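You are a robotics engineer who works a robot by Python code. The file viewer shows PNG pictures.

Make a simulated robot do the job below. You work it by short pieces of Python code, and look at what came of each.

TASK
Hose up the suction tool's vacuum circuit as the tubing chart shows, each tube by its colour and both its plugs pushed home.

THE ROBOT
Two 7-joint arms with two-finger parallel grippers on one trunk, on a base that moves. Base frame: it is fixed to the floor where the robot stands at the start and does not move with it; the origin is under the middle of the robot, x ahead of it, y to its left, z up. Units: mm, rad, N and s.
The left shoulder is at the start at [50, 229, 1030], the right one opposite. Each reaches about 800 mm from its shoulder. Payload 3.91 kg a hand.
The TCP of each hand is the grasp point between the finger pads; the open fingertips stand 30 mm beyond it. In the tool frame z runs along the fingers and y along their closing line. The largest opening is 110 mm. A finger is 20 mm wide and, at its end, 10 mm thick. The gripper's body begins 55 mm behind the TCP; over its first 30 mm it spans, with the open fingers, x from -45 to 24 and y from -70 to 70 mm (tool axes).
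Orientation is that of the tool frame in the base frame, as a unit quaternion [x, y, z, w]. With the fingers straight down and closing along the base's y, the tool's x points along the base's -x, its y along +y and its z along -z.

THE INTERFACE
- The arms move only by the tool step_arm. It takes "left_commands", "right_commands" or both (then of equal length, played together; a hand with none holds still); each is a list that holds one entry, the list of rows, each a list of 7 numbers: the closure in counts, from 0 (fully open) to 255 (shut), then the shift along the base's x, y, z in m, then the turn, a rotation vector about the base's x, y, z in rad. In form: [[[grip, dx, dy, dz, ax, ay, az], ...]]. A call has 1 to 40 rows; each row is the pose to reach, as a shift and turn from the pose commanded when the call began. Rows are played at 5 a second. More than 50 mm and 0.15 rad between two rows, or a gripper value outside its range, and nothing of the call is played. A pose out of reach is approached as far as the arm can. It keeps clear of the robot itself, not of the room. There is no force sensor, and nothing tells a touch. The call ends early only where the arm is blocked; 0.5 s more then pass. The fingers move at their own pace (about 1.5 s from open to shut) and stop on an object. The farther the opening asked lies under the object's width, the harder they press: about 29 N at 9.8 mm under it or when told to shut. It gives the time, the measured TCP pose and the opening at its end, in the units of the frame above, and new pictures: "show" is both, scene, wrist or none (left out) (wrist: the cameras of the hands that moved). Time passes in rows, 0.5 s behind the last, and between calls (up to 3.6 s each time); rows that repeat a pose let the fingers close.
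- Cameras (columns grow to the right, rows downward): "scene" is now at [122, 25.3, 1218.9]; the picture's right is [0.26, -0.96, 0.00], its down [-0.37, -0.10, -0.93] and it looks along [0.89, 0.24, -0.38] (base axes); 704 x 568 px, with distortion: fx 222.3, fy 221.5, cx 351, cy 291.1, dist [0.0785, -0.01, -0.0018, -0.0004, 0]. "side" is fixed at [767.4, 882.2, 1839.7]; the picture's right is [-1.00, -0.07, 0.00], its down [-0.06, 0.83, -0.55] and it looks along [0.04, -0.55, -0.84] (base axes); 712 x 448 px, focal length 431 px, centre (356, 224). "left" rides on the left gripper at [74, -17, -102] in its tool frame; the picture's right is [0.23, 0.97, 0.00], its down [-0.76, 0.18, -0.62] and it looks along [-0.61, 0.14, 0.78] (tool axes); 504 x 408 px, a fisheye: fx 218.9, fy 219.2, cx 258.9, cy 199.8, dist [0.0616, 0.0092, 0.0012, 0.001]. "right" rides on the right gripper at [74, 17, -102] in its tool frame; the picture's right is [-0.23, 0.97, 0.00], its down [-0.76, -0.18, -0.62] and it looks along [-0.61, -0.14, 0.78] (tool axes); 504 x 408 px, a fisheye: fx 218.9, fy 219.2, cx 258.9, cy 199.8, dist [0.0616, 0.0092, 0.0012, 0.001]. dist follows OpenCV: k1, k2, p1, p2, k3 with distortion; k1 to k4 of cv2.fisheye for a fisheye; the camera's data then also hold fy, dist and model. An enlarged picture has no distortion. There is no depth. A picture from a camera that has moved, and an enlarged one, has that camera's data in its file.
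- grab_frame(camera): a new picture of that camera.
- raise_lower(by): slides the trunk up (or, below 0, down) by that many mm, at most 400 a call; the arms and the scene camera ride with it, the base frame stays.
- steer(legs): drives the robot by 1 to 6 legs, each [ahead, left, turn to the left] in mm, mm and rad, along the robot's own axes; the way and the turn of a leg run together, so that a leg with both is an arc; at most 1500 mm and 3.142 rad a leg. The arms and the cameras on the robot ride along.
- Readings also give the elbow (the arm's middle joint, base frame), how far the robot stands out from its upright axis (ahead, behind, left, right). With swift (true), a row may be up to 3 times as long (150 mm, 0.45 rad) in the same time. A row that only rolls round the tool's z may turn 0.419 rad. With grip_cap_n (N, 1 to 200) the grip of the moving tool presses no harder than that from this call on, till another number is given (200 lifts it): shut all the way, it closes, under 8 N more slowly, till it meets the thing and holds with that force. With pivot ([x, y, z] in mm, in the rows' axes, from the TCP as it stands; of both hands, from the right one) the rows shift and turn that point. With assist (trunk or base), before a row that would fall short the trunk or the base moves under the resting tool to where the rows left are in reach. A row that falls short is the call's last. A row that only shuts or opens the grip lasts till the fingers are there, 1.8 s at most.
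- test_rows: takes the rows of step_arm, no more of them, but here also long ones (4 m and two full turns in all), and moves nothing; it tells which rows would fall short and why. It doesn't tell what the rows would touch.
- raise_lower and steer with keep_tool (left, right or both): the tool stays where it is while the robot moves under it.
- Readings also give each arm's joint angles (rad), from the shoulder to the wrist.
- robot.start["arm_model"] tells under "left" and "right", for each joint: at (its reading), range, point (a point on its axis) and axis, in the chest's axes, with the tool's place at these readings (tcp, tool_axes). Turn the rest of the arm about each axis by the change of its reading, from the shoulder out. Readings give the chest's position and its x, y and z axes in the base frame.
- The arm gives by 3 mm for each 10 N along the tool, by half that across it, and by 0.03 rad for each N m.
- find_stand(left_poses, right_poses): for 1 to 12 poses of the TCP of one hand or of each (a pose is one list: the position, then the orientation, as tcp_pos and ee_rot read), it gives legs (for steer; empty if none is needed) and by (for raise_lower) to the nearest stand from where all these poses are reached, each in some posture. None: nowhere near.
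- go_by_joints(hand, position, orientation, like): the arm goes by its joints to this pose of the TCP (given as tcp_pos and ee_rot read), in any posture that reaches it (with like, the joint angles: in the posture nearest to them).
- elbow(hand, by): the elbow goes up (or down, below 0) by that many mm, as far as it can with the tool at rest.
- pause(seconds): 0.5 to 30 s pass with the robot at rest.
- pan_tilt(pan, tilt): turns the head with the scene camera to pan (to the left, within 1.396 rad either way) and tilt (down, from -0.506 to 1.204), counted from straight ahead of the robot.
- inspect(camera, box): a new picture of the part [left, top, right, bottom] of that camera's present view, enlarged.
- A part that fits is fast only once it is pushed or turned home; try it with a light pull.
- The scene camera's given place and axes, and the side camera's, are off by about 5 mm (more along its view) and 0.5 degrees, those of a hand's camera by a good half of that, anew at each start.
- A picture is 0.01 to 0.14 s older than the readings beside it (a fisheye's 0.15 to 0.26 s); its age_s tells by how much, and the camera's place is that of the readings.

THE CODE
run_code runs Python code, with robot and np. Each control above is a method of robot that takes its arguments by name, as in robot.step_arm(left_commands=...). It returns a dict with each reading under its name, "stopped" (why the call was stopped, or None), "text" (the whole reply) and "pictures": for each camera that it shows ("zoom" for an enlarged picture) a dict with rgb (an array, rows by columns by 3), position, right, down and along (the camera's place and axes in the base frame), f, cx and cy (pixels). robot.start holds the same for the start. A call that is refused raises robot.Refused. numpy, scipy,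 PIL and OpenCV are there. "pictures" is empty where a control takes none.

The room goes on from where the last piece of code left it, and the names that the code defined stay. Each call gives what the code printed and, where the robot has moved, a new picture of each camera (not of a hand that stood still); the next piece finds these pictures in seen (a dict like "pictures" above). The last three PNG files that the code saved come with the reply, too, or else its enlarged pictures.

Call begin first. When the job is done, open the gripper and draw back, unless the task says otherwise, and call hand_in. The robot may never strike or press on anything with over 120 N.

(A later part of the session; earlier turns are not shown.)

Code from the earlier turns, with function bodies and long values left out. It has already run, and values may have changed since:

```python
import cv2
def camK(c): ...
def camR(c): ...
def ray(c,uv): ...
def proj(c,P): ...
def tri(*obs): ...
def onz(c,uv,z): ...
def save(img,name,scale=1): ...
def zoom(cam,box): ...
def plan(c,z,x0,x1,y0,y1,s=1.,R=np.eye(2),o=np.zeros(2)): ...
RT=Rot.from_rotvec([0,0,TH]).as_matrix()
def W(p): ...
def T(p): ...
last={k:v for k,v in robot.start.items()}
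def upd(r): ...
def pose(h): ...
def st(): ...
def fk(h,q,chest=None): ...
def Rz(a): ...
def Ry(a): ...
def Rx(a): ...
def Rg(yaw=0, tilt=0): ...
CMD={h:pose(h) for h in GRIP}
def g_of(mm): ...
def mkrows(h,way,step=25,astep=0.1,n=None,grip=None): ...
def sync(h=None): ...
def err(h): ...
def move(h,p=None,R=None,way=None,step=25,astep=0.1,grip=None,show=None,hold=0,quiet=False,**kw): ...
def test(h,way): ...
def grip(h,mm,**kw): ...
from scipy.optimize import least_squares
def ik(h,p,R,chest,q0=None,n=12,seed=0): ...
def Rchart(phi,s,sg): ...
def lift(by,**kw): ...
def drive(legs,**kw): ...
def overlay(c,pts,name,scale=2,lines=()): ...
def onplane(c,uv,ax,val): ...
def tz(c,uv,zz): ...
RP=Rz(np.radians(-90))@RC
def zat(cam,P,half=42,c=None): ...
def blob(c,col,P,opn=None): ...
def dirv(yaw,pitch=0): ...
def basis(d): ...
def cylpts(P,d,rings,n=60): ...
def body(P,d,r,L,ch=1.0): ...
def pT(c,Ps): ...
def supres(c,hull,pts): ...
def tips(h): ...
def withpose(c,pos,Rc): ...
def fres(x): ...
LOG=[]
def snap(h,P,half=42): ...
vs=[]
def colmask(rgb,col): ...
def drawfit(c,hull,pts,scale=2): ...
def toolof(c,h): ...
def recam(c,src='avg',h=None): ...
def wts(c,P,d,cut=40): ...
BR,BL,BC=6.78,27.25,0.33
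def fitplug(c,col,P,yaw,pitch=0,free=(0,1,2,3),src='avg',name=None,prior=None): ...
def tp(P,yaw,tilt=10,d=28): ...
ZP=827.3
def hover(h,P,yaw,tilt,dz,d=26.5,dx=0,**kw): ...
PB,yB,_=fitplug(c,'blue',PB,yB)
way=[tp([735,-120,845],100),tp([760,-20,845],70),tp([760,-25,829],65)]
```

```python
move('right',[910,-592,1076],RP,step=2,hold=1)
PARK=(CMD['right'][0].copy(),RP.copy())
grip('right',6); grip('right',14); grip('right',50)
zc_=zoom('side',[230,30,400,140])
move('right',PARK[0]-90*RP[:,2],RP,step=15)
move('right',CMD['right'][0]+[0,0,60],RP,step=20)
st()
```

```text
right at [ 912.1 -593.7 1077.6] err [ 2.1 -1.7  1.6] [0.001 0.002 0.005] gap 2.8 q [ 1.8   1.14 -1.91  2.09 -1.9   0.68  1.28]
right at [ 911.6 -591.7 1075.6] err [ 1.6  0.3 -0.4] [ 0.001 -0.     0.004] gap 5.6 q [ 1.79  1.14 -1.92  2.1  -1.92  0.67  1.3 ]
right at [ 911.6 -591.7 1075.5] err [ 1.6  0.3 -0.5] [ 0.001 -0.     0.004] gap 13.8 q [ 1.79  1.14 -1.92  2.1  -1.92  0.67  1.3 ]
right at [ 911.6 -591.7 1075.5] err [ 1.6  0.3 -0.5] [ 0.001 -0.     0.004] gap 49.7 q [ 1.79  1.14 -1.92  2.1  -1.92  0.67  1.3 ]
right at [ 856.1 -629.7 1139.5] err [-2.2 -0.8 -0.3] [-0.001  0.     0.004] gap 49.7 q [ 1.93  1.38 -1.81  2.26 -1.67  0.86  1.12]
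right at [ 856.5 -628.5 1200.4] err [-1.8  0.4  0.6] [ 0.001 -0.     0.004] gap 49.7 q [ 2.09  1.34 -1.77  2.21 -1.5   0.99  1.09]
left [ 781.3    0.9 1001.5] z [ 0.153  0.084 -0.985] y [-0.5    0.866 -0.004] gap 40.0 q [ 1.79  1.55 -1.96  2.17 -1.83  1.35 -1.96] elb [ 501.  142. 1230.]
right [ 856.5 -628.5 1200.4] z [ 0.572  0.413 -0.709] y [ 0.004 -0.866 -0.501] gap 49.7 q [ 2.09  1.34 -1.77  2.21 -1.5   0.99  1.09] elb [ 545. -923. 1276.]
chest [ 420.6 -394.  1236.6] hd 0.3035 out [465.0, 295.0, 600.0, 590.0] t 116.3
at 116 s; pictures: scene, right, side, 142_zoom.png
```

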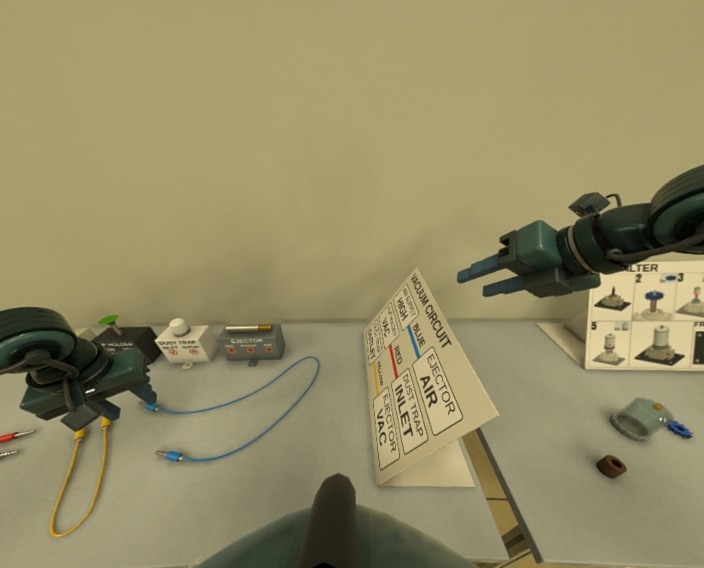

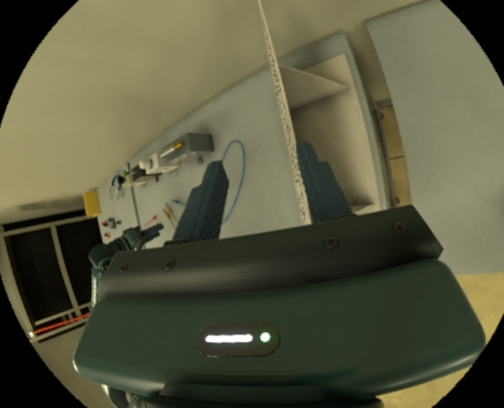

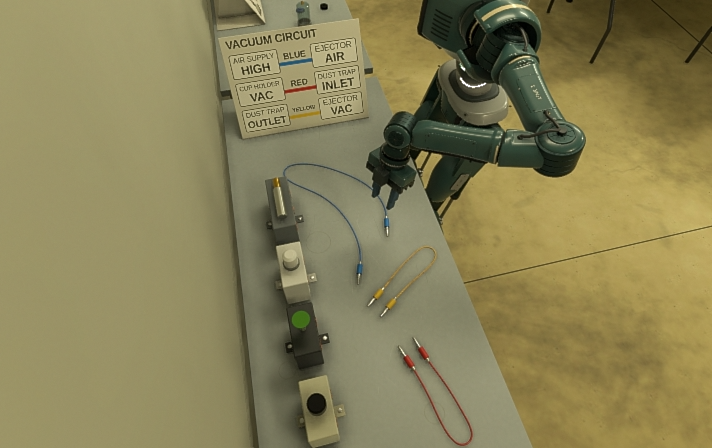

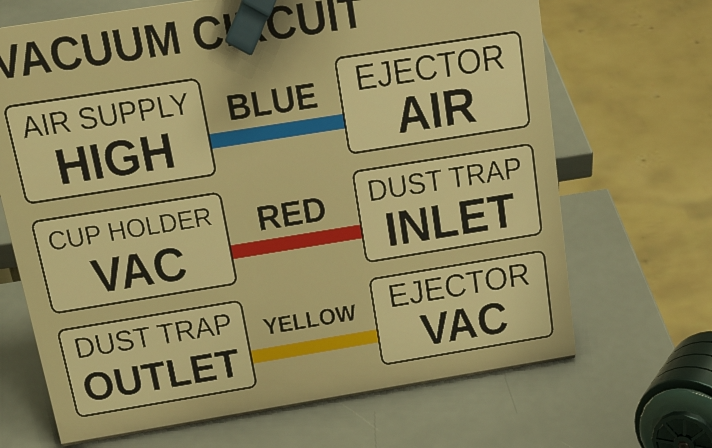

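```python
drive([[-10,170,0.008]]); st()
for ch in ([410,-225,1230],[410,-225,1150],[410,-100,1150]):
    for nm,(p,R) in [('pick',tp([865,100,827],62,20)),('AIR',tp([990,-155,868],0,20))]:
        o=ik('left',p,R,np.array(ch),last['left_joint angles'],n=1); print(ch,nm,o[:1])
```

```text
left [ 765.6  167.9 1000.6] z [ 0.153  0.085 -0.985] y [-0.511  0.86  -0.005] gap 40.0 q [ 1.79  1.55 -1.96  2.17 -1.83  1.35 -1.96] elb [ 483.  309. 1232.]
right [ 851.  -460.2 1201.5] z [ 0.567  0.419 -0.709] y [ 0.015 -0.866 -0.5  ] gap 49.7 q [ 2.09  1.34 -1.77  2.21 -1.5   0.99  1.09] elb [ 545. -758. 1277.]
chest [ 409.7 -230.6 1234. ] hd 0.3166 out [465.0, 295.0, 601.0, 590.0] t 118.7
[410, -225, 1230] pick [(0.64, array([ 1.2 ,  0.92, -1.74,  1.75, -2.22,  1.33, -1.04]), array([ 648.,  240., 1154.]))]
[410, -225, 1230] AIR [(0.71, array([ 1.37,  0.31, -1.79,  1.31, -2.03,  1.1 , -1.97]), array([ 754.,   81., 1167.]))]
[410, -225, 1150] pick [(0.55, array([ 1.42,  0.99, -1.76,  1.89, -2.07,  1.45, -1.07]), array([ 643.,  253., 1118.]))]
[410, -225, 1150] AIR [(0.75, array([ 1.54,  0.35, -1.77,  1.42, -1.9 ,  1.21, -1.98]), array([ 757.,   93., 1136.]))]
[410, -100, 1150] pick [(0.54, array([ 1.55,  0.62, -1.92,  1.85, -1.95,  1.47, -0.75]), array([ 722.,  295., 1136.]))]
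[410, -100, 1150] AIR [(0.38, array([ 1.51, -0.02, -1.75,  1.09, -1.88,  1.25, -1.94]), array([ 769.,  102., 1127.]))]
at 119 s; pictures: scene, right, left, side
```

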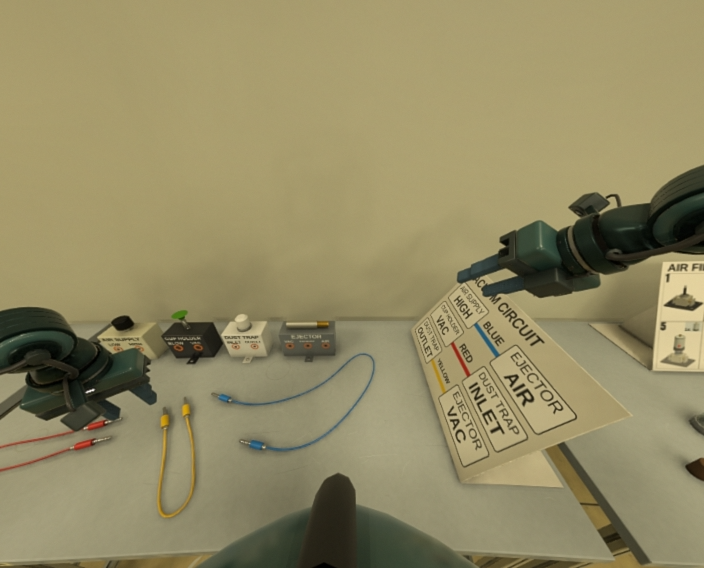

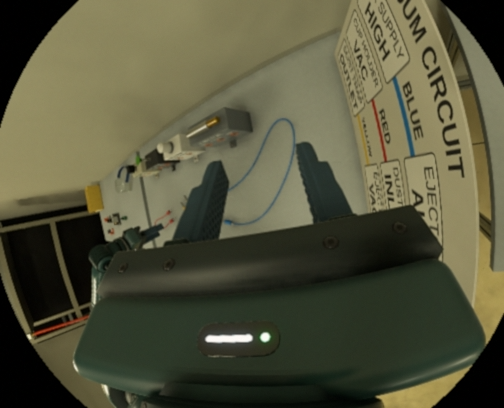

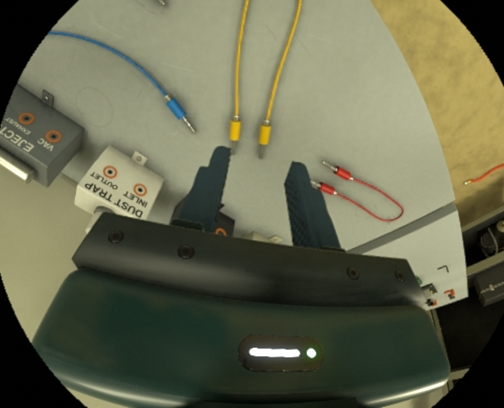

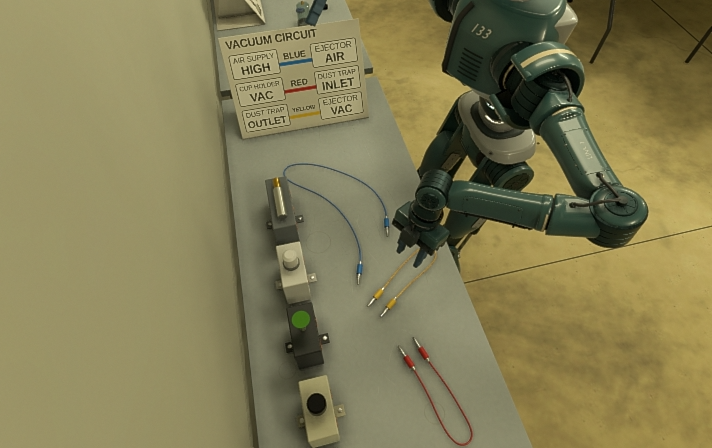

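```python
move('left',way=[([850,50,980],Rg(10,20)),([900,-95,930],Rg(0,20))],grip=g_of(100),hold=3)
PV=[]
def snapbox(h,Ps,m=22):
    c0=robot.grab_frame(camera=h)['pictures'][h]; u=pT(c0,np.array(Ps,float)); lo=u.min(0)-m; hi=u.max(0)+m
    ce=(lo+hi)/2; hf=max((hi-lo).max()/2,30); ce=np.clip(ce,hf,[504-hf,408-hf])
    c=zoom(h,[ce[0]-hf,ce[1]-hf,ce[0]+hf,ce[1]+hf]); c['tcp']=pose(h); c['cmd']=CMD[h]; c['hand']=h; return c
EJ=[[1007,v,868] for v in (-40,-95,-150)]
PV.append(snapbox('left',EJ))
for p,R in [([930,-150,900],Rg(0,20)),([930,-40,900],Rg(0,20)),([900,-95,880],Rg(0,35))]:
    move('left',p,R,hold=3); PV.append(snapbox('left',EJ))
```

```text
left at [899.2 -96.7 930.3] err [-0.8 -1.7  0.3] [ 0.003  0.001 -0.002] gap 100.0 q [ 1.54  0.6  -1.94  1.82 -2.06  1.11 -1.76]
left at [ 930.9 -150.7  900.5] err [ 0.9 -0.7  0.5] [ 0.003  0.001 -0.002] gap 100.0 q [ 1.46  0.39 -1.92  1.56 -2.04  1.08 -1.78]
left at [928.4 -40.2 897.4] err [-1.6 -0.2 -2.6] [ 0.003  0.001 -0.002] gap 100.0 q [ 1.48  0.69 -1.96  1.68 -2.06  0.98 -1.94]
left at [899.7 -94.4 878.5] err [-0.3  0.6 -1.5] [ 0.003 -0.     0.   ] gap 100.0 q [ 1.37  0.6  -2.    1.85 -2.6   1.08 -1.46]
at 126 s; pictures: scene, left, side, 153_zoom.png, 156_zoom.png, 159_zoom.png
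```

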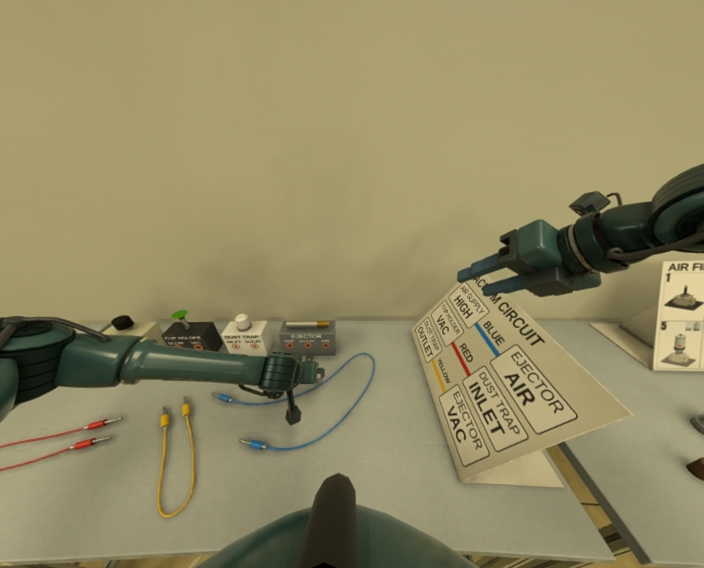

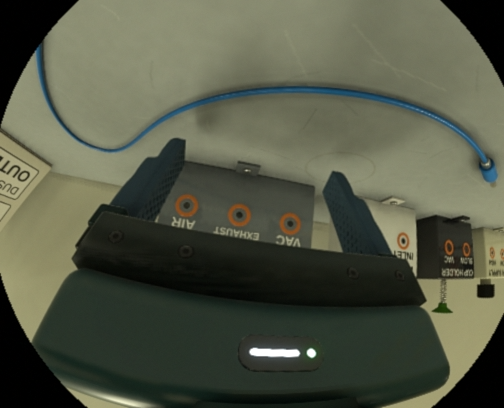

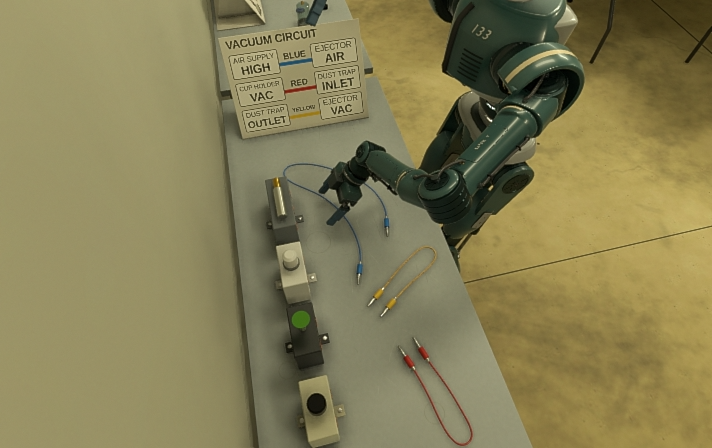

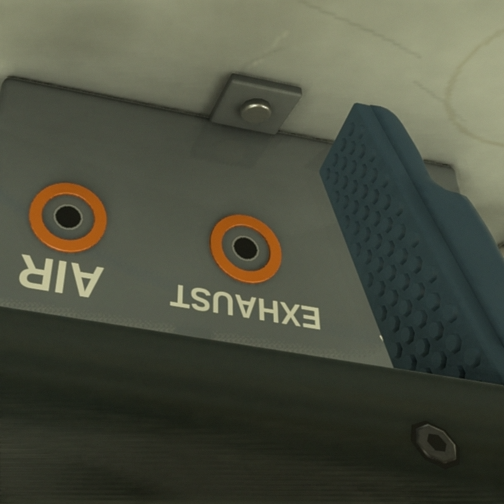

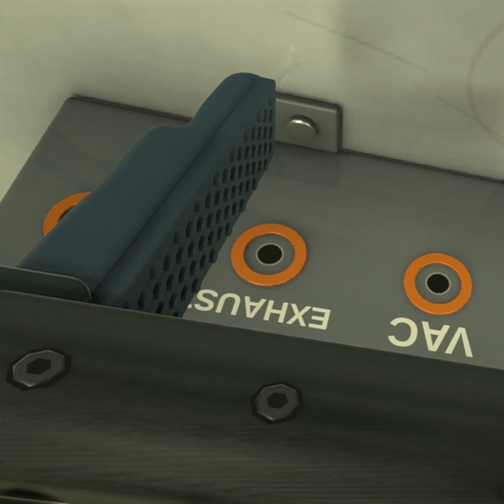

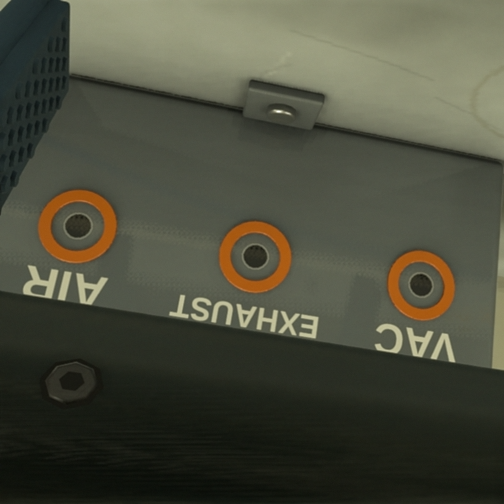

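```python
from scipy.ndimage import map_coordinates
def orange(rgb):
    f=cv2.GaussianBlur(rgb.astype(np.float32),(0,0),0.7); r,g,b=f[...,0],f[...,1],f[...,2]
    return (r-g)/(r+g+b+20)
def rings(c,minfill=0.0):
    o=orange(c['rgb']); m=(o>0.13).astype(np.uint8)
    cs,hi=cv2.findContours(m,cv2.RETR_CCOMP,cv2.CHAIN_APPROX_NONE); out=[]
    for k,hh in zip(cs,hi[0] if hi is not None else []):
        if hh[3]!=-1 or hh[2]==-1 or len(k)<40: continue
        e=cv2.fitEllipse(k); A=np.pi*e[1][0]*e[1][1]/4
        if abs(cv2.contourArea(k)/A-1)<0.03: out.append((np.array(e[0]),k.reshape(-1,2).astype(float)))
    return out
def planepts(c,uv,P,n):
    uv=np.asarray(uv,float); d=np.c_[(uv[:,0]-c['cx'])/c['f'],(uv[:,1]-c['cy'])/c['f'],np.ones(len(uv))]@camR(c).T@RT
    o=T(c['position']); return o+d*(((P-o)@n)/(d@n))[:,None]
def ringres(c,k,P,r,n=np.array([1.,0,0])):
    return np.linalg.norm(planepts(c,k,P,n)-P,axis=1)-r+0.5*np.linalg.norm(P-T(c['position']))/c['f']
obs=[]
cs=[recam(c) for c in PV]
for i,c in enumerate(cs):
    for ce,k in rings(c):
        q=onplane(c,ce,0,1007); j=int(np.argmin([abs(q[1]-e[1]) for e in EJ])); obs.append((i,j,k[::max(1,len(k)//40)])); print(i,j,q)
def f(x):
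    n=dirv(x[5]); t=np.array([-n[1],n[0],0]); out=[]
    for i,j,k in obs:
        c=dict(cs[i]); c['position']=c['position']+W(x[6+3*i:9+3*i])
        out.append(ringres(c,k,x[:3]+t*x[3]*(1-j),x[4],n)/0.3)
    return np.r_[np.concatenate(out),x[6:]/0.6]
s=least_squares(f,[1007,-95,868,50,10,0]+[0]*12); print(s.x[:6],np.std(s.fun)*.3); print(s.x[6:].reshape(-1,3))
```

```text
0 0 [1007.     -41.415  867.552]
0 1 [1007.     -97.381  867.929]
0 2 [1007.    -153.162  868.234]
1 1 [1007.     -96.11   867.092]
1 2 [1007.    -152.556  867.211]
2 0 [1007.     -41.964  867.861]
2 1 [1007.     -98.122  868.004]
3 0 [1007.     -41.134  869.4  ]
3 1 [1007.     -96.938  869.449]
3 2 [1007.    -152.74   869.482]
[1002.543  -97.502  870.018   54.755   11.619    0.007] 0.12097397715177034
[[-0.281  0.148 -0.171]
 [ 0.77   0.616  0.363]
 [-0.003 -0.465 -0.065]
 [-0.486 -0.299 -0.127]]
at 126 s; pictures: none, as the robot has not moved
```

```python
def nose(P,d,r=2.9,L=26): 
    return cylpts(np.array(P,float),d,[(BL/2,r)]+[(BL/2+L-r+r*np.sin(a),max(r*np.cos(a),.01)) for a in np.linspace(0,np.pi/2,6)])
def ferr(P,d,r=4.3,L=9): return cylpts(np.array(P,float),d,[(-BL/2,r),(-BL/2-L+.8,r),(-BL/2-L,r-.8)])
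ims=[]
for c in (vs[0],vs[2],LOG[4]):
    P,y,_=fitplug(c,'blue',[713.7,-407.1,827.3],162.6); cc=recam(c); d=dirv(np.radians(y))
    ims.append(drawfit(cc,None,[body(P,d,BR,BL,BC),nose(P,d),ferr(P,d)])[:,320:720])
save(np.hstack(ims),'o.png')
move('left',[955,-152,895],Rg(0,20),hold=3)
c=snap('left',[1003,-152.3,870],30)
```

```text
blue P [ 714.  -406.8  827.6] yaw/pitch [162.5   0. ] res 0.052 in tool [30.  -8.7 67.7]
blue P [ 713.9 -406.5  827.4] yaw/pitch [162.6   0. ] res 0.058 in tool [ 1.6 -0.2 48.8]
blue P [ 714.2 -406.9  827.5] yaw/pitch [162.9   0. ] res 0.095 in tool [-0.2 -0.7 28.2]
left at [ 954.8 -152.   895.3] err [-0.2 -0.   0.3] [-0.    -0.001  0.002] gap 100.0 q [ 1.44  0.35 -1.9   1.44 -2.02  1.06 -1.86]
at 128 s; pictures: scene, left, side, o.png
```

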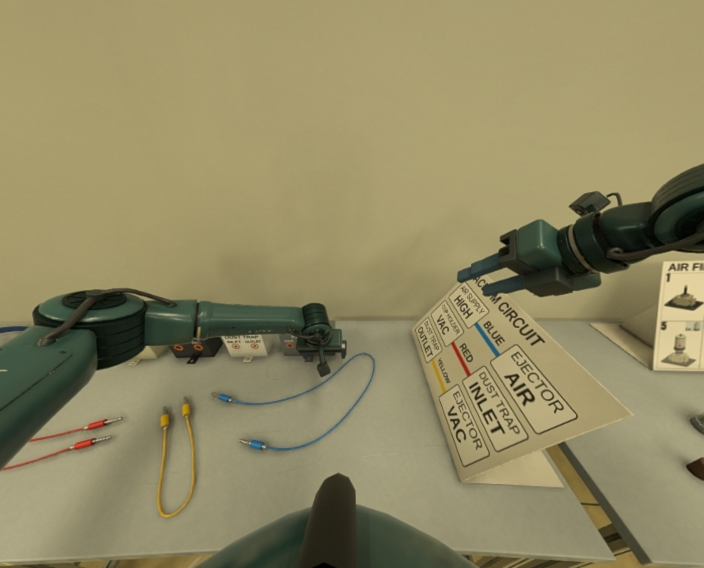

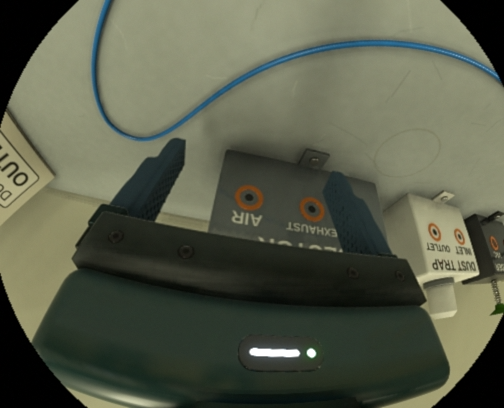

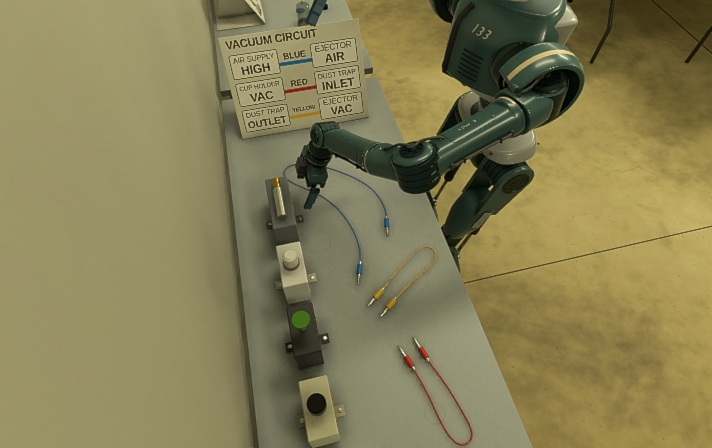

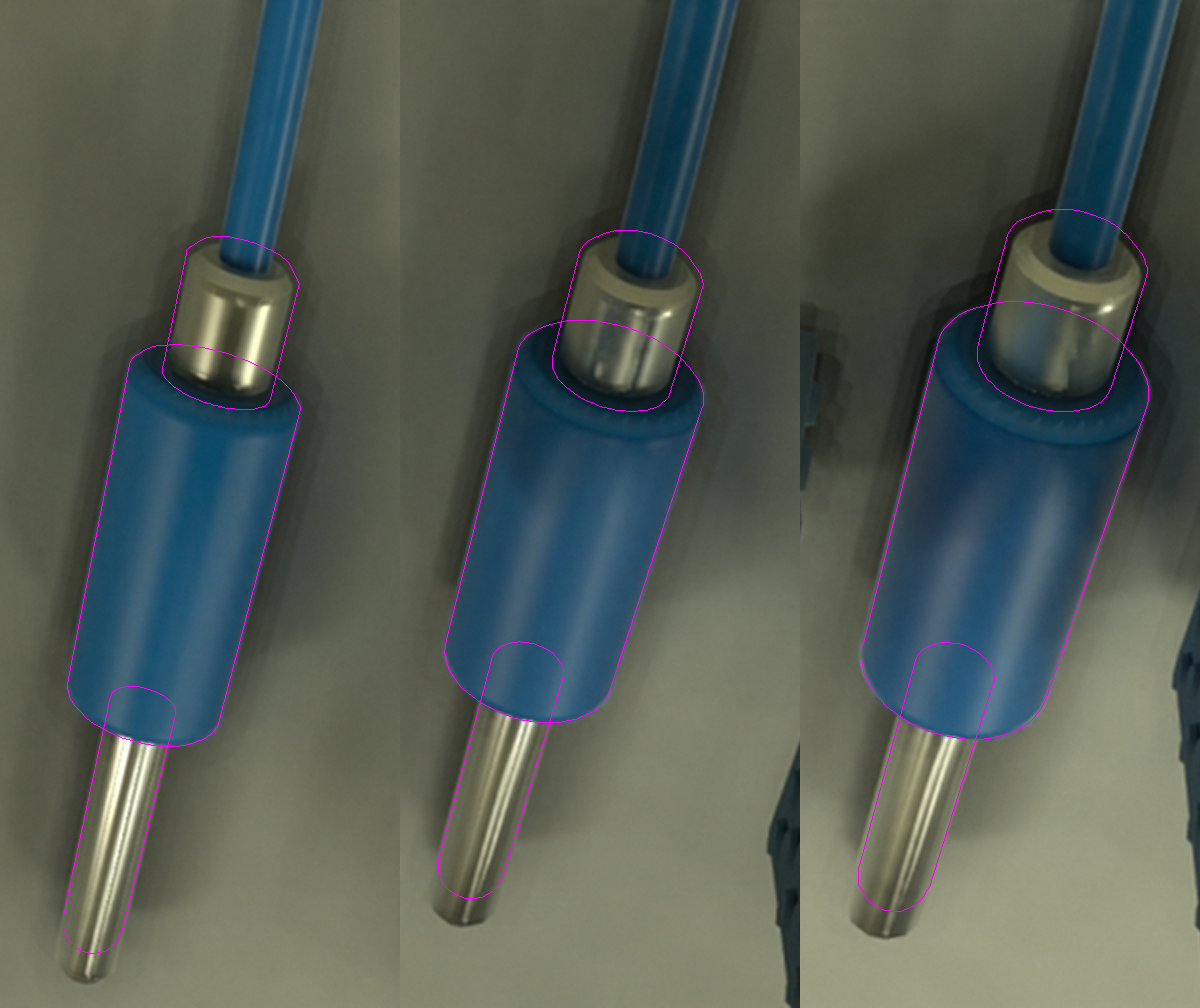

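```python
NL=30.; TIP=BL/2+NL
RO,RI=11.65,7.4
def ringedges(c,P,rad,sign,win=2.2,na=72):
    o=orange(c['rgb']); an=np.linspace(0,2*np.pi,na,endpoint=False); rr=np.arange(rad-win,rad+win,0.05); pts=[]
    for a in an:
        uv=pT(c,P+np.outer(rr,[0,np.cos(a),np.sin(a)]))
        if uv.min()<2 or uv[:,0].max()>o.shape[1]-3 or uv[:,1].max()>o.shape[0]-3: continue
        val=map_coordinates(o,[uv[:,1],uv[:,0]],order=1)
        if sign<0: val=val[::-1]; uv=uv[::-1]
        hi=np.max(val); lo=np.median(val[-12:])
        if hi<0.17 or lo>0.08 or lo<-0.035: continue
        th=(hi+lo)/2; i=np.nonzero(val>th)[0][-1]
        if i>=len(val)-8: continue
        t=(val[i]-th)/(val[i]-val[i+1]); pts.append(uv[i]*(1-t)+uv[i+1]*t)
    return np.array(pts).reshape(-1,2)
NX=np.array([1.,0,0])
def fitports(cs,Ps,freeR=False,name=None,verbose=True):
    if isinstance(cs,dict): cs=[cs]
    Ps=[np.array(P,float) for P in Ps]; x=np.r_[0,0,0,RO,RI]
    for it in range(4):
        E=[(c,P,k,ringedges(c,P+x[:3],x[3+k],1-2*k,win=(3.0 if it==0 else 1.6))) for c in cs for P in Ps for k in (0,1)]
        E=[e for e in E if len(e[3])>4]
        def f(y):
            xx=np.r_[y[:3],y[3:5] if freeR else [RO,RI]]
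            return np.r_[np.concatenate([np.linalg.norm(planepts(c,uv,P+xx[:3],NX)-P-xx[:3],axis=1)-xx[3+k] for c,P,k,uv in E]),y[:3]*0.02]
        s=least_squares(f,x[:5 if freeR else 3],loss='cauchy',f_scale=0.3 if it==0 else 0.1); x[:len(s.x)]=s.x
    if verbose: print('ports offset',x[:3].round(2),'r',x[3:].round(2),'n',[len(e[3]) for e in E],'mad',np.median(abs(s.fun)).round(3))
    return x[:3]
PORT={'EVAC':np.array([1003,-42.5,870.]),'EEXH':np.array([1003,-97.5,870.]),'AIR':np.array([1003,-152.5,870.])}
for cc in PV: fitports(recam(cc),list(PORT.values()),freeR=True)
fitports(recam(c),[PORT['AIR']])
PA=np.array([865,100,ZP])
move('left',way=[([900,-100,950],None),tp(PA+[0,0,70],62,20)],grip=g_of(30))
hover('left',PA,62,20,25,step=15)
c=snap('left',PA,48); PA,yA,_=fitplug(c,'blue',PA,62)
```

```text
ports offset [ 0.7  -0.02 -0.36] r [11.64  7.55] n [72, 72, 72, 72, 72, 72] mad 0.123
ports offset [-0.5  -0.35 -0.63] r [11.69  7.51] n [72, 72, 72, 72] mad 0.063
ports offset [ 0.48  0.32 -0.51] r [11.69  7.52] n [72, 72, 72, 72, 20] mad 0.057
ports offset [ 0.83  0.42 -0.  ] r [11.59  7.62] n [72, 72, 72, 72, 72, 72] mad 0.036
ports offset [-0.8   0.02  0.26] r [11.65  7.4 ] n [72, 72] mad 0.083
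left at [858.5  94.4 924.7] err [-2.   2.9  1.1] [-0.004 -0.004  0.005] gap 29.8 q [ 1.48  0.99 -1.9   1.87 -2.07  1.36 -1.04]
left at [860.2  92.4 878.7] err [-0.5  0.4  1.5] [-0.004 -0.004  0.003] gap 29.8 q [ 1.39  0.94 -1.92  1.79 -2.14  1.28 -1.01]
blue P [866.7  99.9 827.7] yaw/pitch [71.  0.] res 0.089 in tool [ 8.6 -1.9 52.2]
at 133 s; pictures: scene, left, side, 168_zoom.png
```

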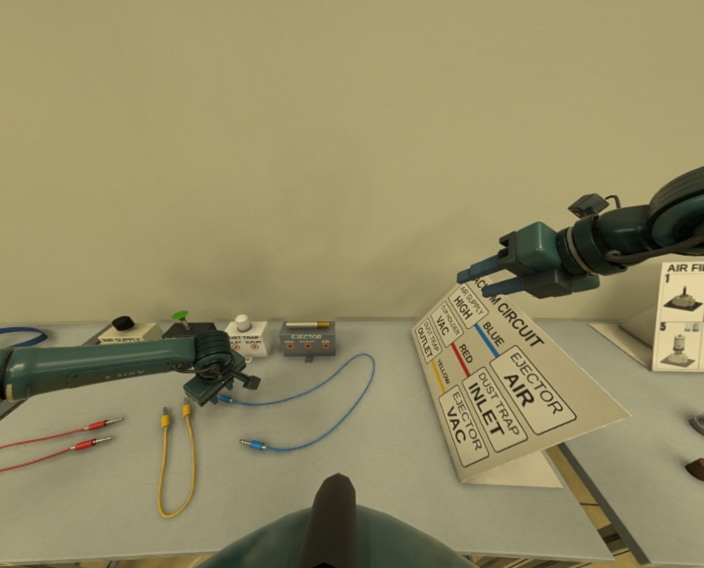

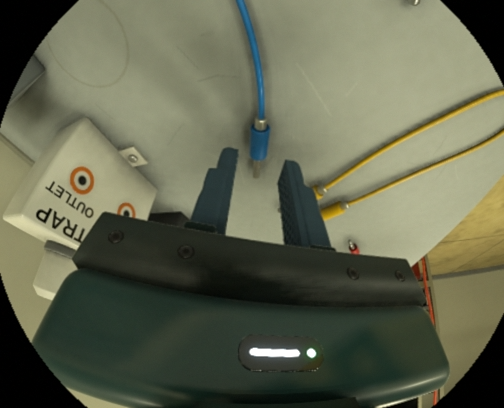

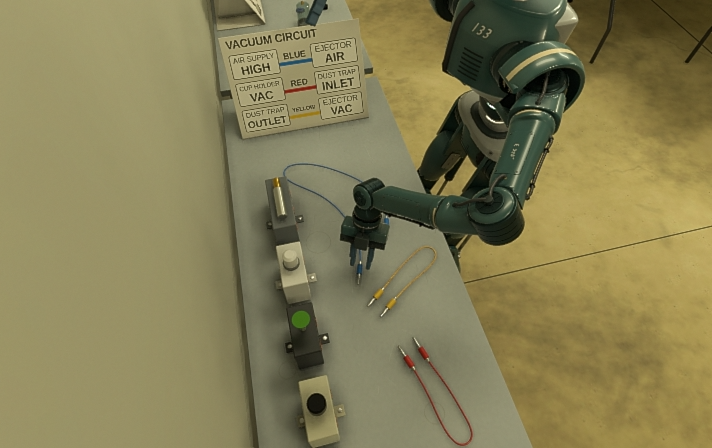

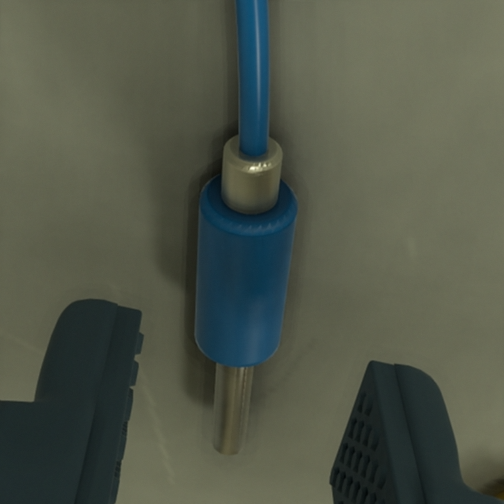

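```python
RI=7.53
TILT=18.
def intool(c,P):
    p,R=recam(c)['tool']; return R.T@(np.array(P)-p)
def descend(h,col,P,yaw,tilt=None,d=26.6,dx=-1.,pitch=0):
    tilt=tilt or TILT
    hover(h,P,yaw,tilt,7,d=d,dx=dx,step=8,quiet=True)
    for it,dz in enumerate((1.5,0,0)):
        c=snap(h,P,48); P,yaw,_=fitplug(c,col,P,yaw,pitch); p,R=recam(c)['tool']
        Rt=Rg(yaw,tilt); tgt=P+dx*dirv(np.radians(yaw))-d*Rt[:,2]+[0,0,dz]
        e=tgt-p
        if it==2 and np.linalg.norm(e)<0.6: break
        assert np.linalg.norm(e)<15
        move(h,CMD[h][0]+e,Rt,step=3,hold=2,quiet=True)
        if it==2: c=snap(h,P,48); P,yaw,_=fitplug(c,col,P,yaw,pitch)
    p,R=recam(c)['tool']; return P,yaw,R.T@(P-p),R.T@dirv(np.radians(yaw),np.radians(pitch)),c
PA,yA,ptool,dtool,c0=descend('left','blue',PA,yA)
print(ptool,dtool)
move('left',grip=g_of(17),hold=1); move('left',grip=255,hold=2)
c1=snap('left',PA,48)
```

```text
blue P [866.8  99.7 828. ] yaw/pitch [70.8  0. ] res 0.117 in tool [ 1.8 -0.8 34.1]
blue P [867.5 100.  827.7] yaw/pitch [70.8  0. ] res 0.123 in tool [-0.3 -0.5 28.7]
blue P [866.5  99.4 827.6] yaw/pitch [70.8  0. ] res 0.119 in tool [-1.5  0.9 26.8]
blue P [866.5  98.9 827.6] yaw/pitch [70.9  0. ] res 0.118 in tool [ 0.1  0.2 27. ]
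[ 0.092  0.23  26.989] [-0.951 -0.005  0.309]
left at [863.6  91.9 852.8] err [-0.3  0.8  0.6] [-0.001  0.002 -0.003] gap 16.9 q [ 1.35  0.88 -1.93  1.68 -2.07  1.25 -0.91]
left at [863.6  92.  852.8] err [-0.3  0.9  0.6] [-0.001  0.002 -0.003] gap 12.5 q [ 1.35  0.88 -1.93  1.68 -2.07  1.25 -0.91]
at 139 s; pictures: scene, left, side, 178_zoom.png, 181_zoom.png, 185_zoom.png
```

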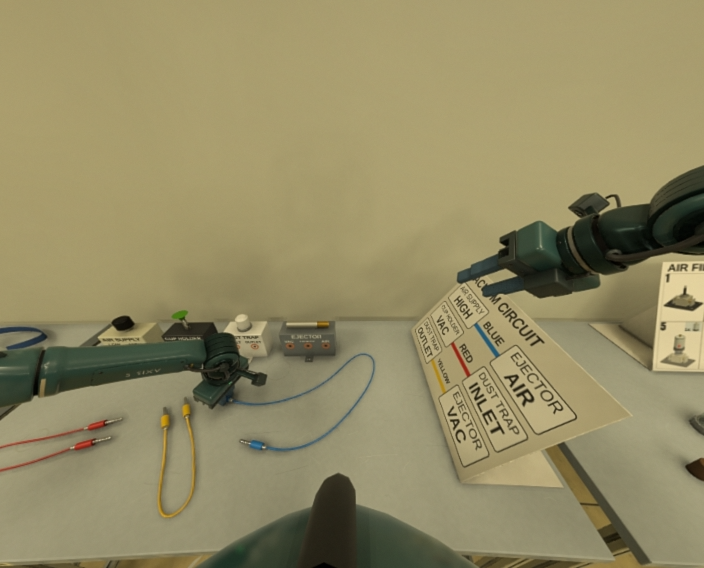

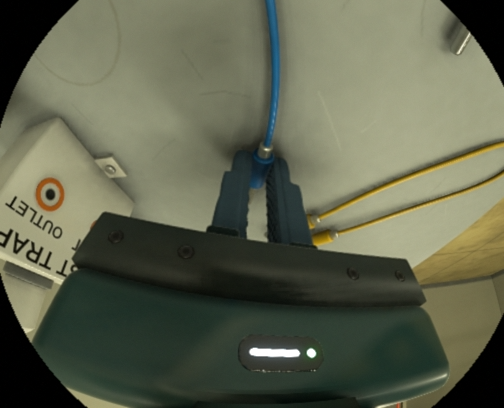

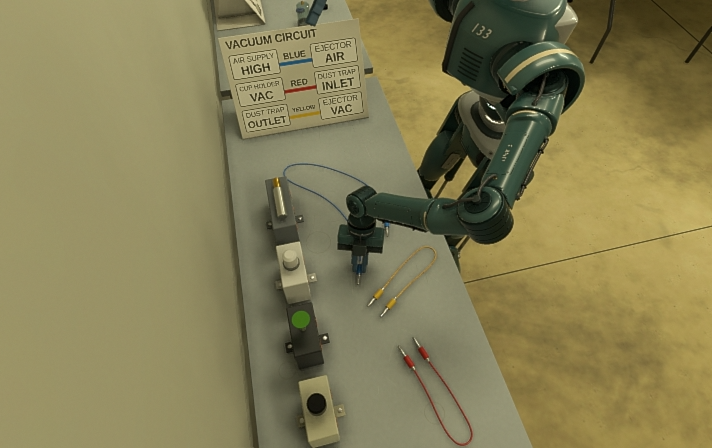

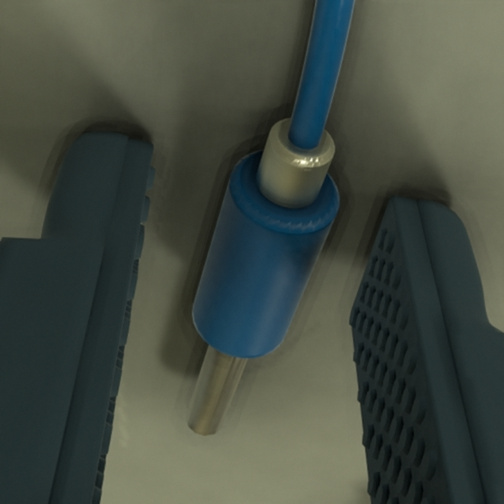

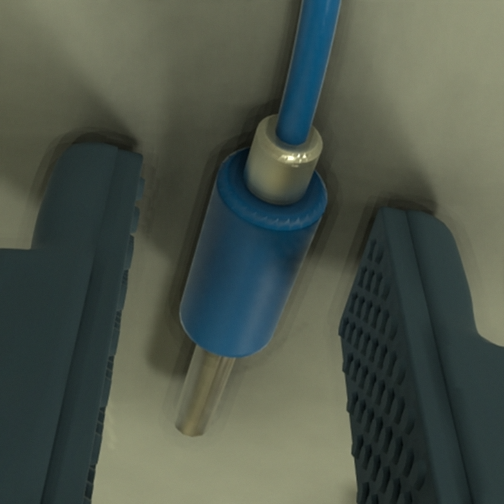

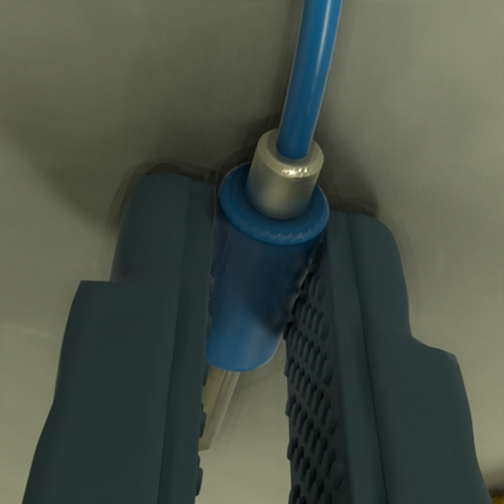

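```python
HOLD={'p':np.array([ptool[0],0,ptool[2]]),'d':np.array([dtool[0],0,dtool[2]])/np.hypot(dtool[0],dtool[2])}
def gpose(P,yaw=0,pitch=0):
    tilt=np.degrees(np.arctan2(HOLD['d'][2],-HOLD['d'][0]))+pitch; R=Rg(yaw,tilt); return np.array(P,float)-R@HOLD['p'],R
def held(c):
    p,R=recam(c)['tool']; return p+R@HOLD['p'],R@HOLD['d']
def circ(P,r): 
    a=np.linspace(0,2*np.pi,50); return np.array(P)+r*np.c_[0*a,np.cos(a),np.sin(a)]
FY=0.2
def look(h,port,others=(),name='o.png',half=62):
    Pp=PORT[port]; p,R=CMD[h]; Pc=p+R@HOLD['p']
    c=snap(h,Pc+[18,0,0],half); cs=[recam(c)]
    c0=robot.grab_frame(camera=h)['pictures'][h]
    for o in others:
        u=pT(c0,PORT[o])[0]; c2=zoom(h,[u[0]-35,u[1]-35,u[0]+35,u[1]+35]); c2['tcp']=c['tcp']; c2['hand']=h; cs.append(recam(c2))
    off=fitports(cs,[PORT[k] for k in (port,*others)])
    P,d=held(c); tip=P+TIP*d; e=Pp+off-tip
    print('port - tip',e.round(2),'plug dir yaw/pitch',np.degrees([np.arctan2(d[1],d[0]),np.arcsin(d[2])]).round(2))
    save(drawfit(cs[0],None,[body(P,d,BR,BL,BC),nose(P,d,2.9,NL),ferr(P,d,4,8),circ(Pp+off,RO),circ(Pp+off,3.6)]),name)
    return e,c
way=[gpose([866,99,850],70),gpose([850,0,862],45),gpose([880,-120,870],10),gpose(PORT['AIR']-[TIP+15,0,0],FY)]
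print(test('left',way+[gpose(PORT['AIR']-[10,0,0],FY)]))
move('left',way=way,step=15,hold=3)
e,c=look('left','AIR',['EEXH'])
```

```text
every row is in reach
left at [ 937.1 -150.7  895. ] err [ 1.   1.8 -0.7] [0.    0.001 0.004] gap 12.5 q [ 1.44  0.37 -1.91  1.5  -2.    1.08 -1.83]
ports offset [ 0.21  0.68 -0.08] r [11.65  7.53] n [24, 21, 22, 5, 22] mad 0.059
port - tip [13.87 -1.04 -0.28] plug dir yaw/pitch [ 0.49 -0.05]
at 144 s; pictures: scene, left, side, o.png
```

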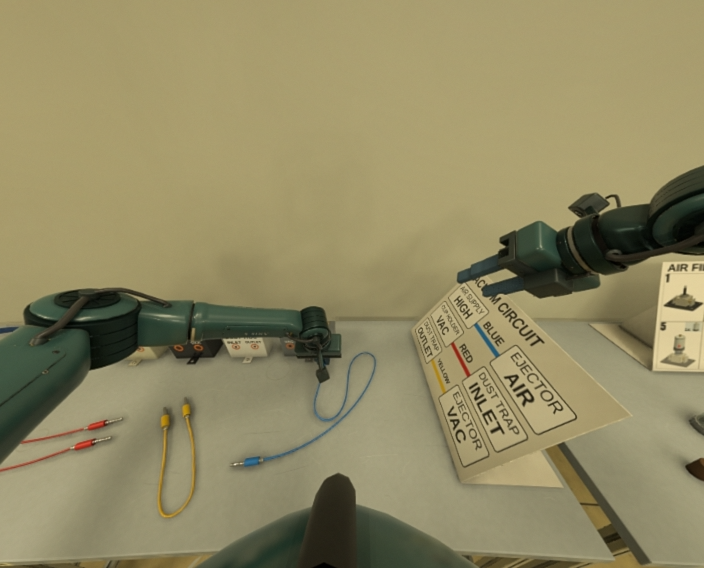

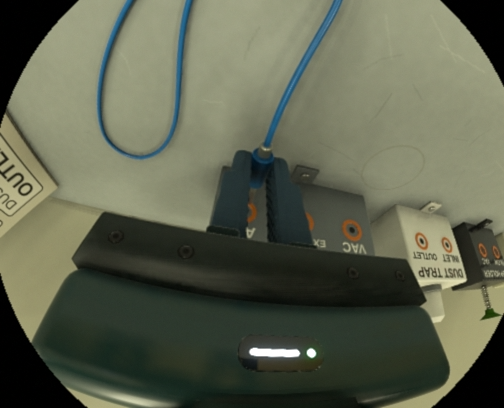

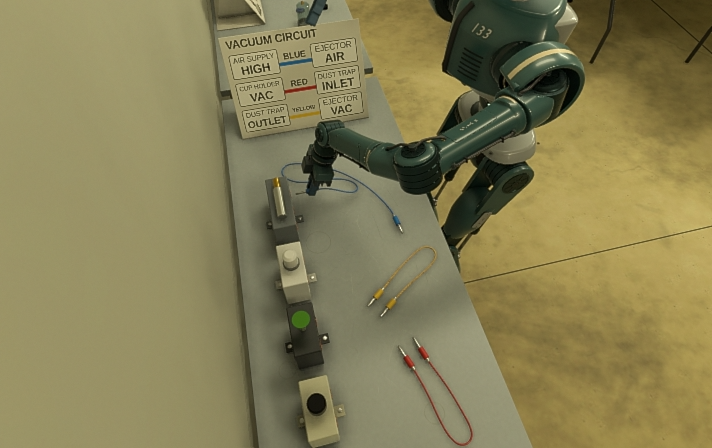

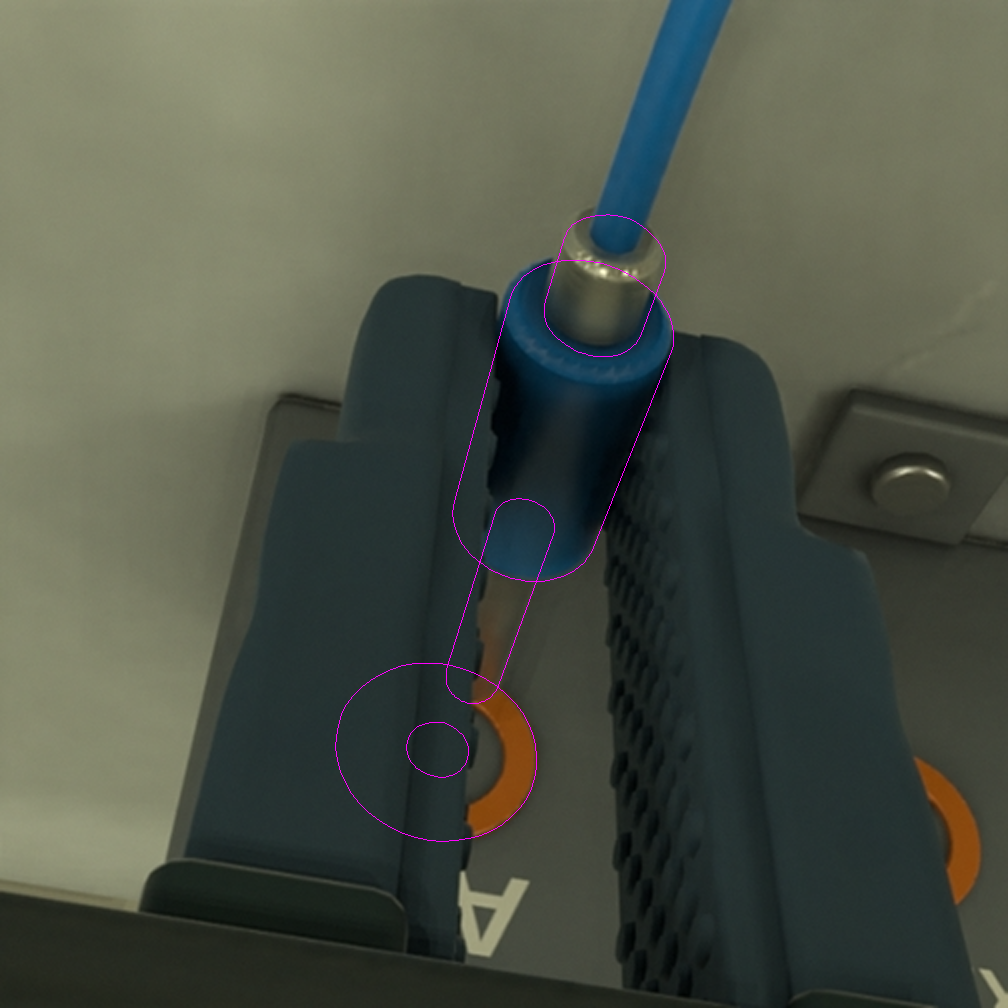

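```python
HOLD['p'][1]=-0.25
def nudge(h,dp,step=3,hold=2,**kw): return move(h,CMD[h][0]+np.array(dp,float),step=step,hold=hold,**kw)
e,c=look('left','AIR',['EVAC'])
nudge('left',e-[3,0,0])
e,c=look('left','AIR',['EVAC'])
zs=zat('side',PORT['AIR']-[15,0,0],22)
```

```text
ports offset [ 0.2   0.7  -0.01] r [11.65  7.53] n [24, 21, 72, 72] mad 0.078
port - tip [13.85 -0.77 -0.21] plug dir yaw/pitch [ 0.49 -0.05]
left at [ 946.4 -152.9  896.7] err [-0.6  0.4  1.2] [0.002 0.001 0.006] gap 12.5 q [ 1.44  0.36 -1.9   1.46 -1.98  1.08 -1.86]
ports offset [-0.04  0.6  -0.52] r [11.65  7.53] n [29, 24, 72, 72] mad 0.086
port - tip [ 4.37  0.7  -1.31] plug dir yaw/pitch [ 0.53 -0.05]
at 145 s; pictures: scene, left, side, o.png
```

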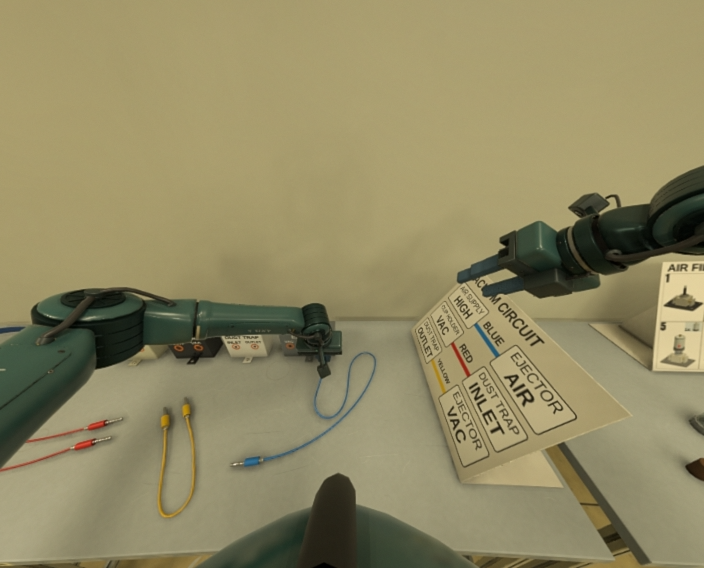

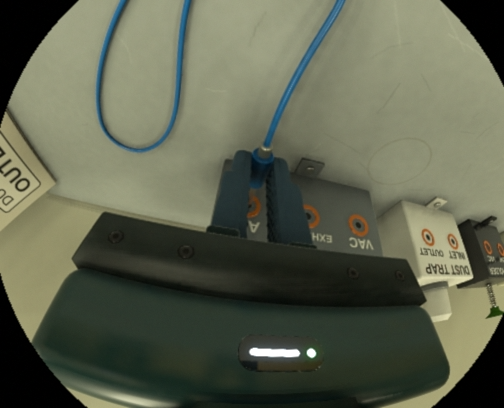

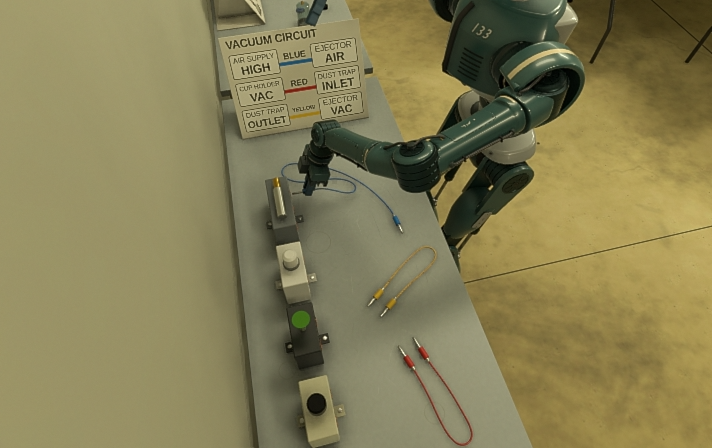

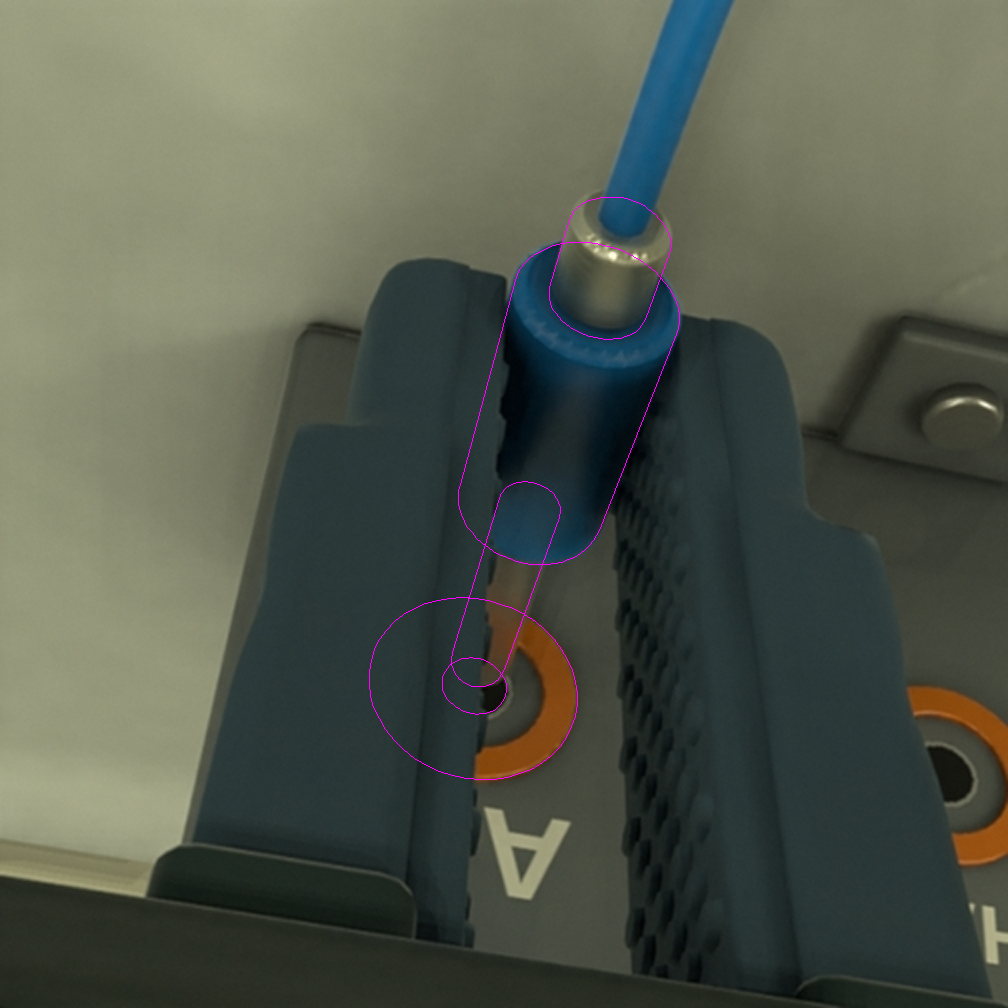

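```python
for i in range(3):
    nudge('left',e-[3,0,0],quiet=True)
    e,c=look('left','AIR',['EVAC'])
    if np.hypot(e[1],e[2])<0.35: break
zs=zat('side',PORT['AIR']-[15,0,0],22); save(zs['rgb'],'s.png')
```

```text
ports offset [ 0.08 -1.07  0.07] r [11.65  7.53] n [30, 28, 72, 72] mad 0.098
port - tip [2.02 0.58 0.88] plug dir yaw/pitch [0.54 0.04]
ports offset [-0.03 -0.65  1.62] r [11.65  7.53] n [27, 21, 72, 72] mad 0.104
port - tip [ 3.19 -0.4  -0.21] plug dir yaw/pitch [0.5  0.01]
ports offset [-0.15 -1.15  0.24] r [11.65  7.53] n [27, 21, 72, 72] mad 0.098
port - tip [ 3.15 -0.43 -0.17] plug dir yaw/pitch [0.51 0.  ]
at 147 s; pictures: scene, side, o.png, s.png
```

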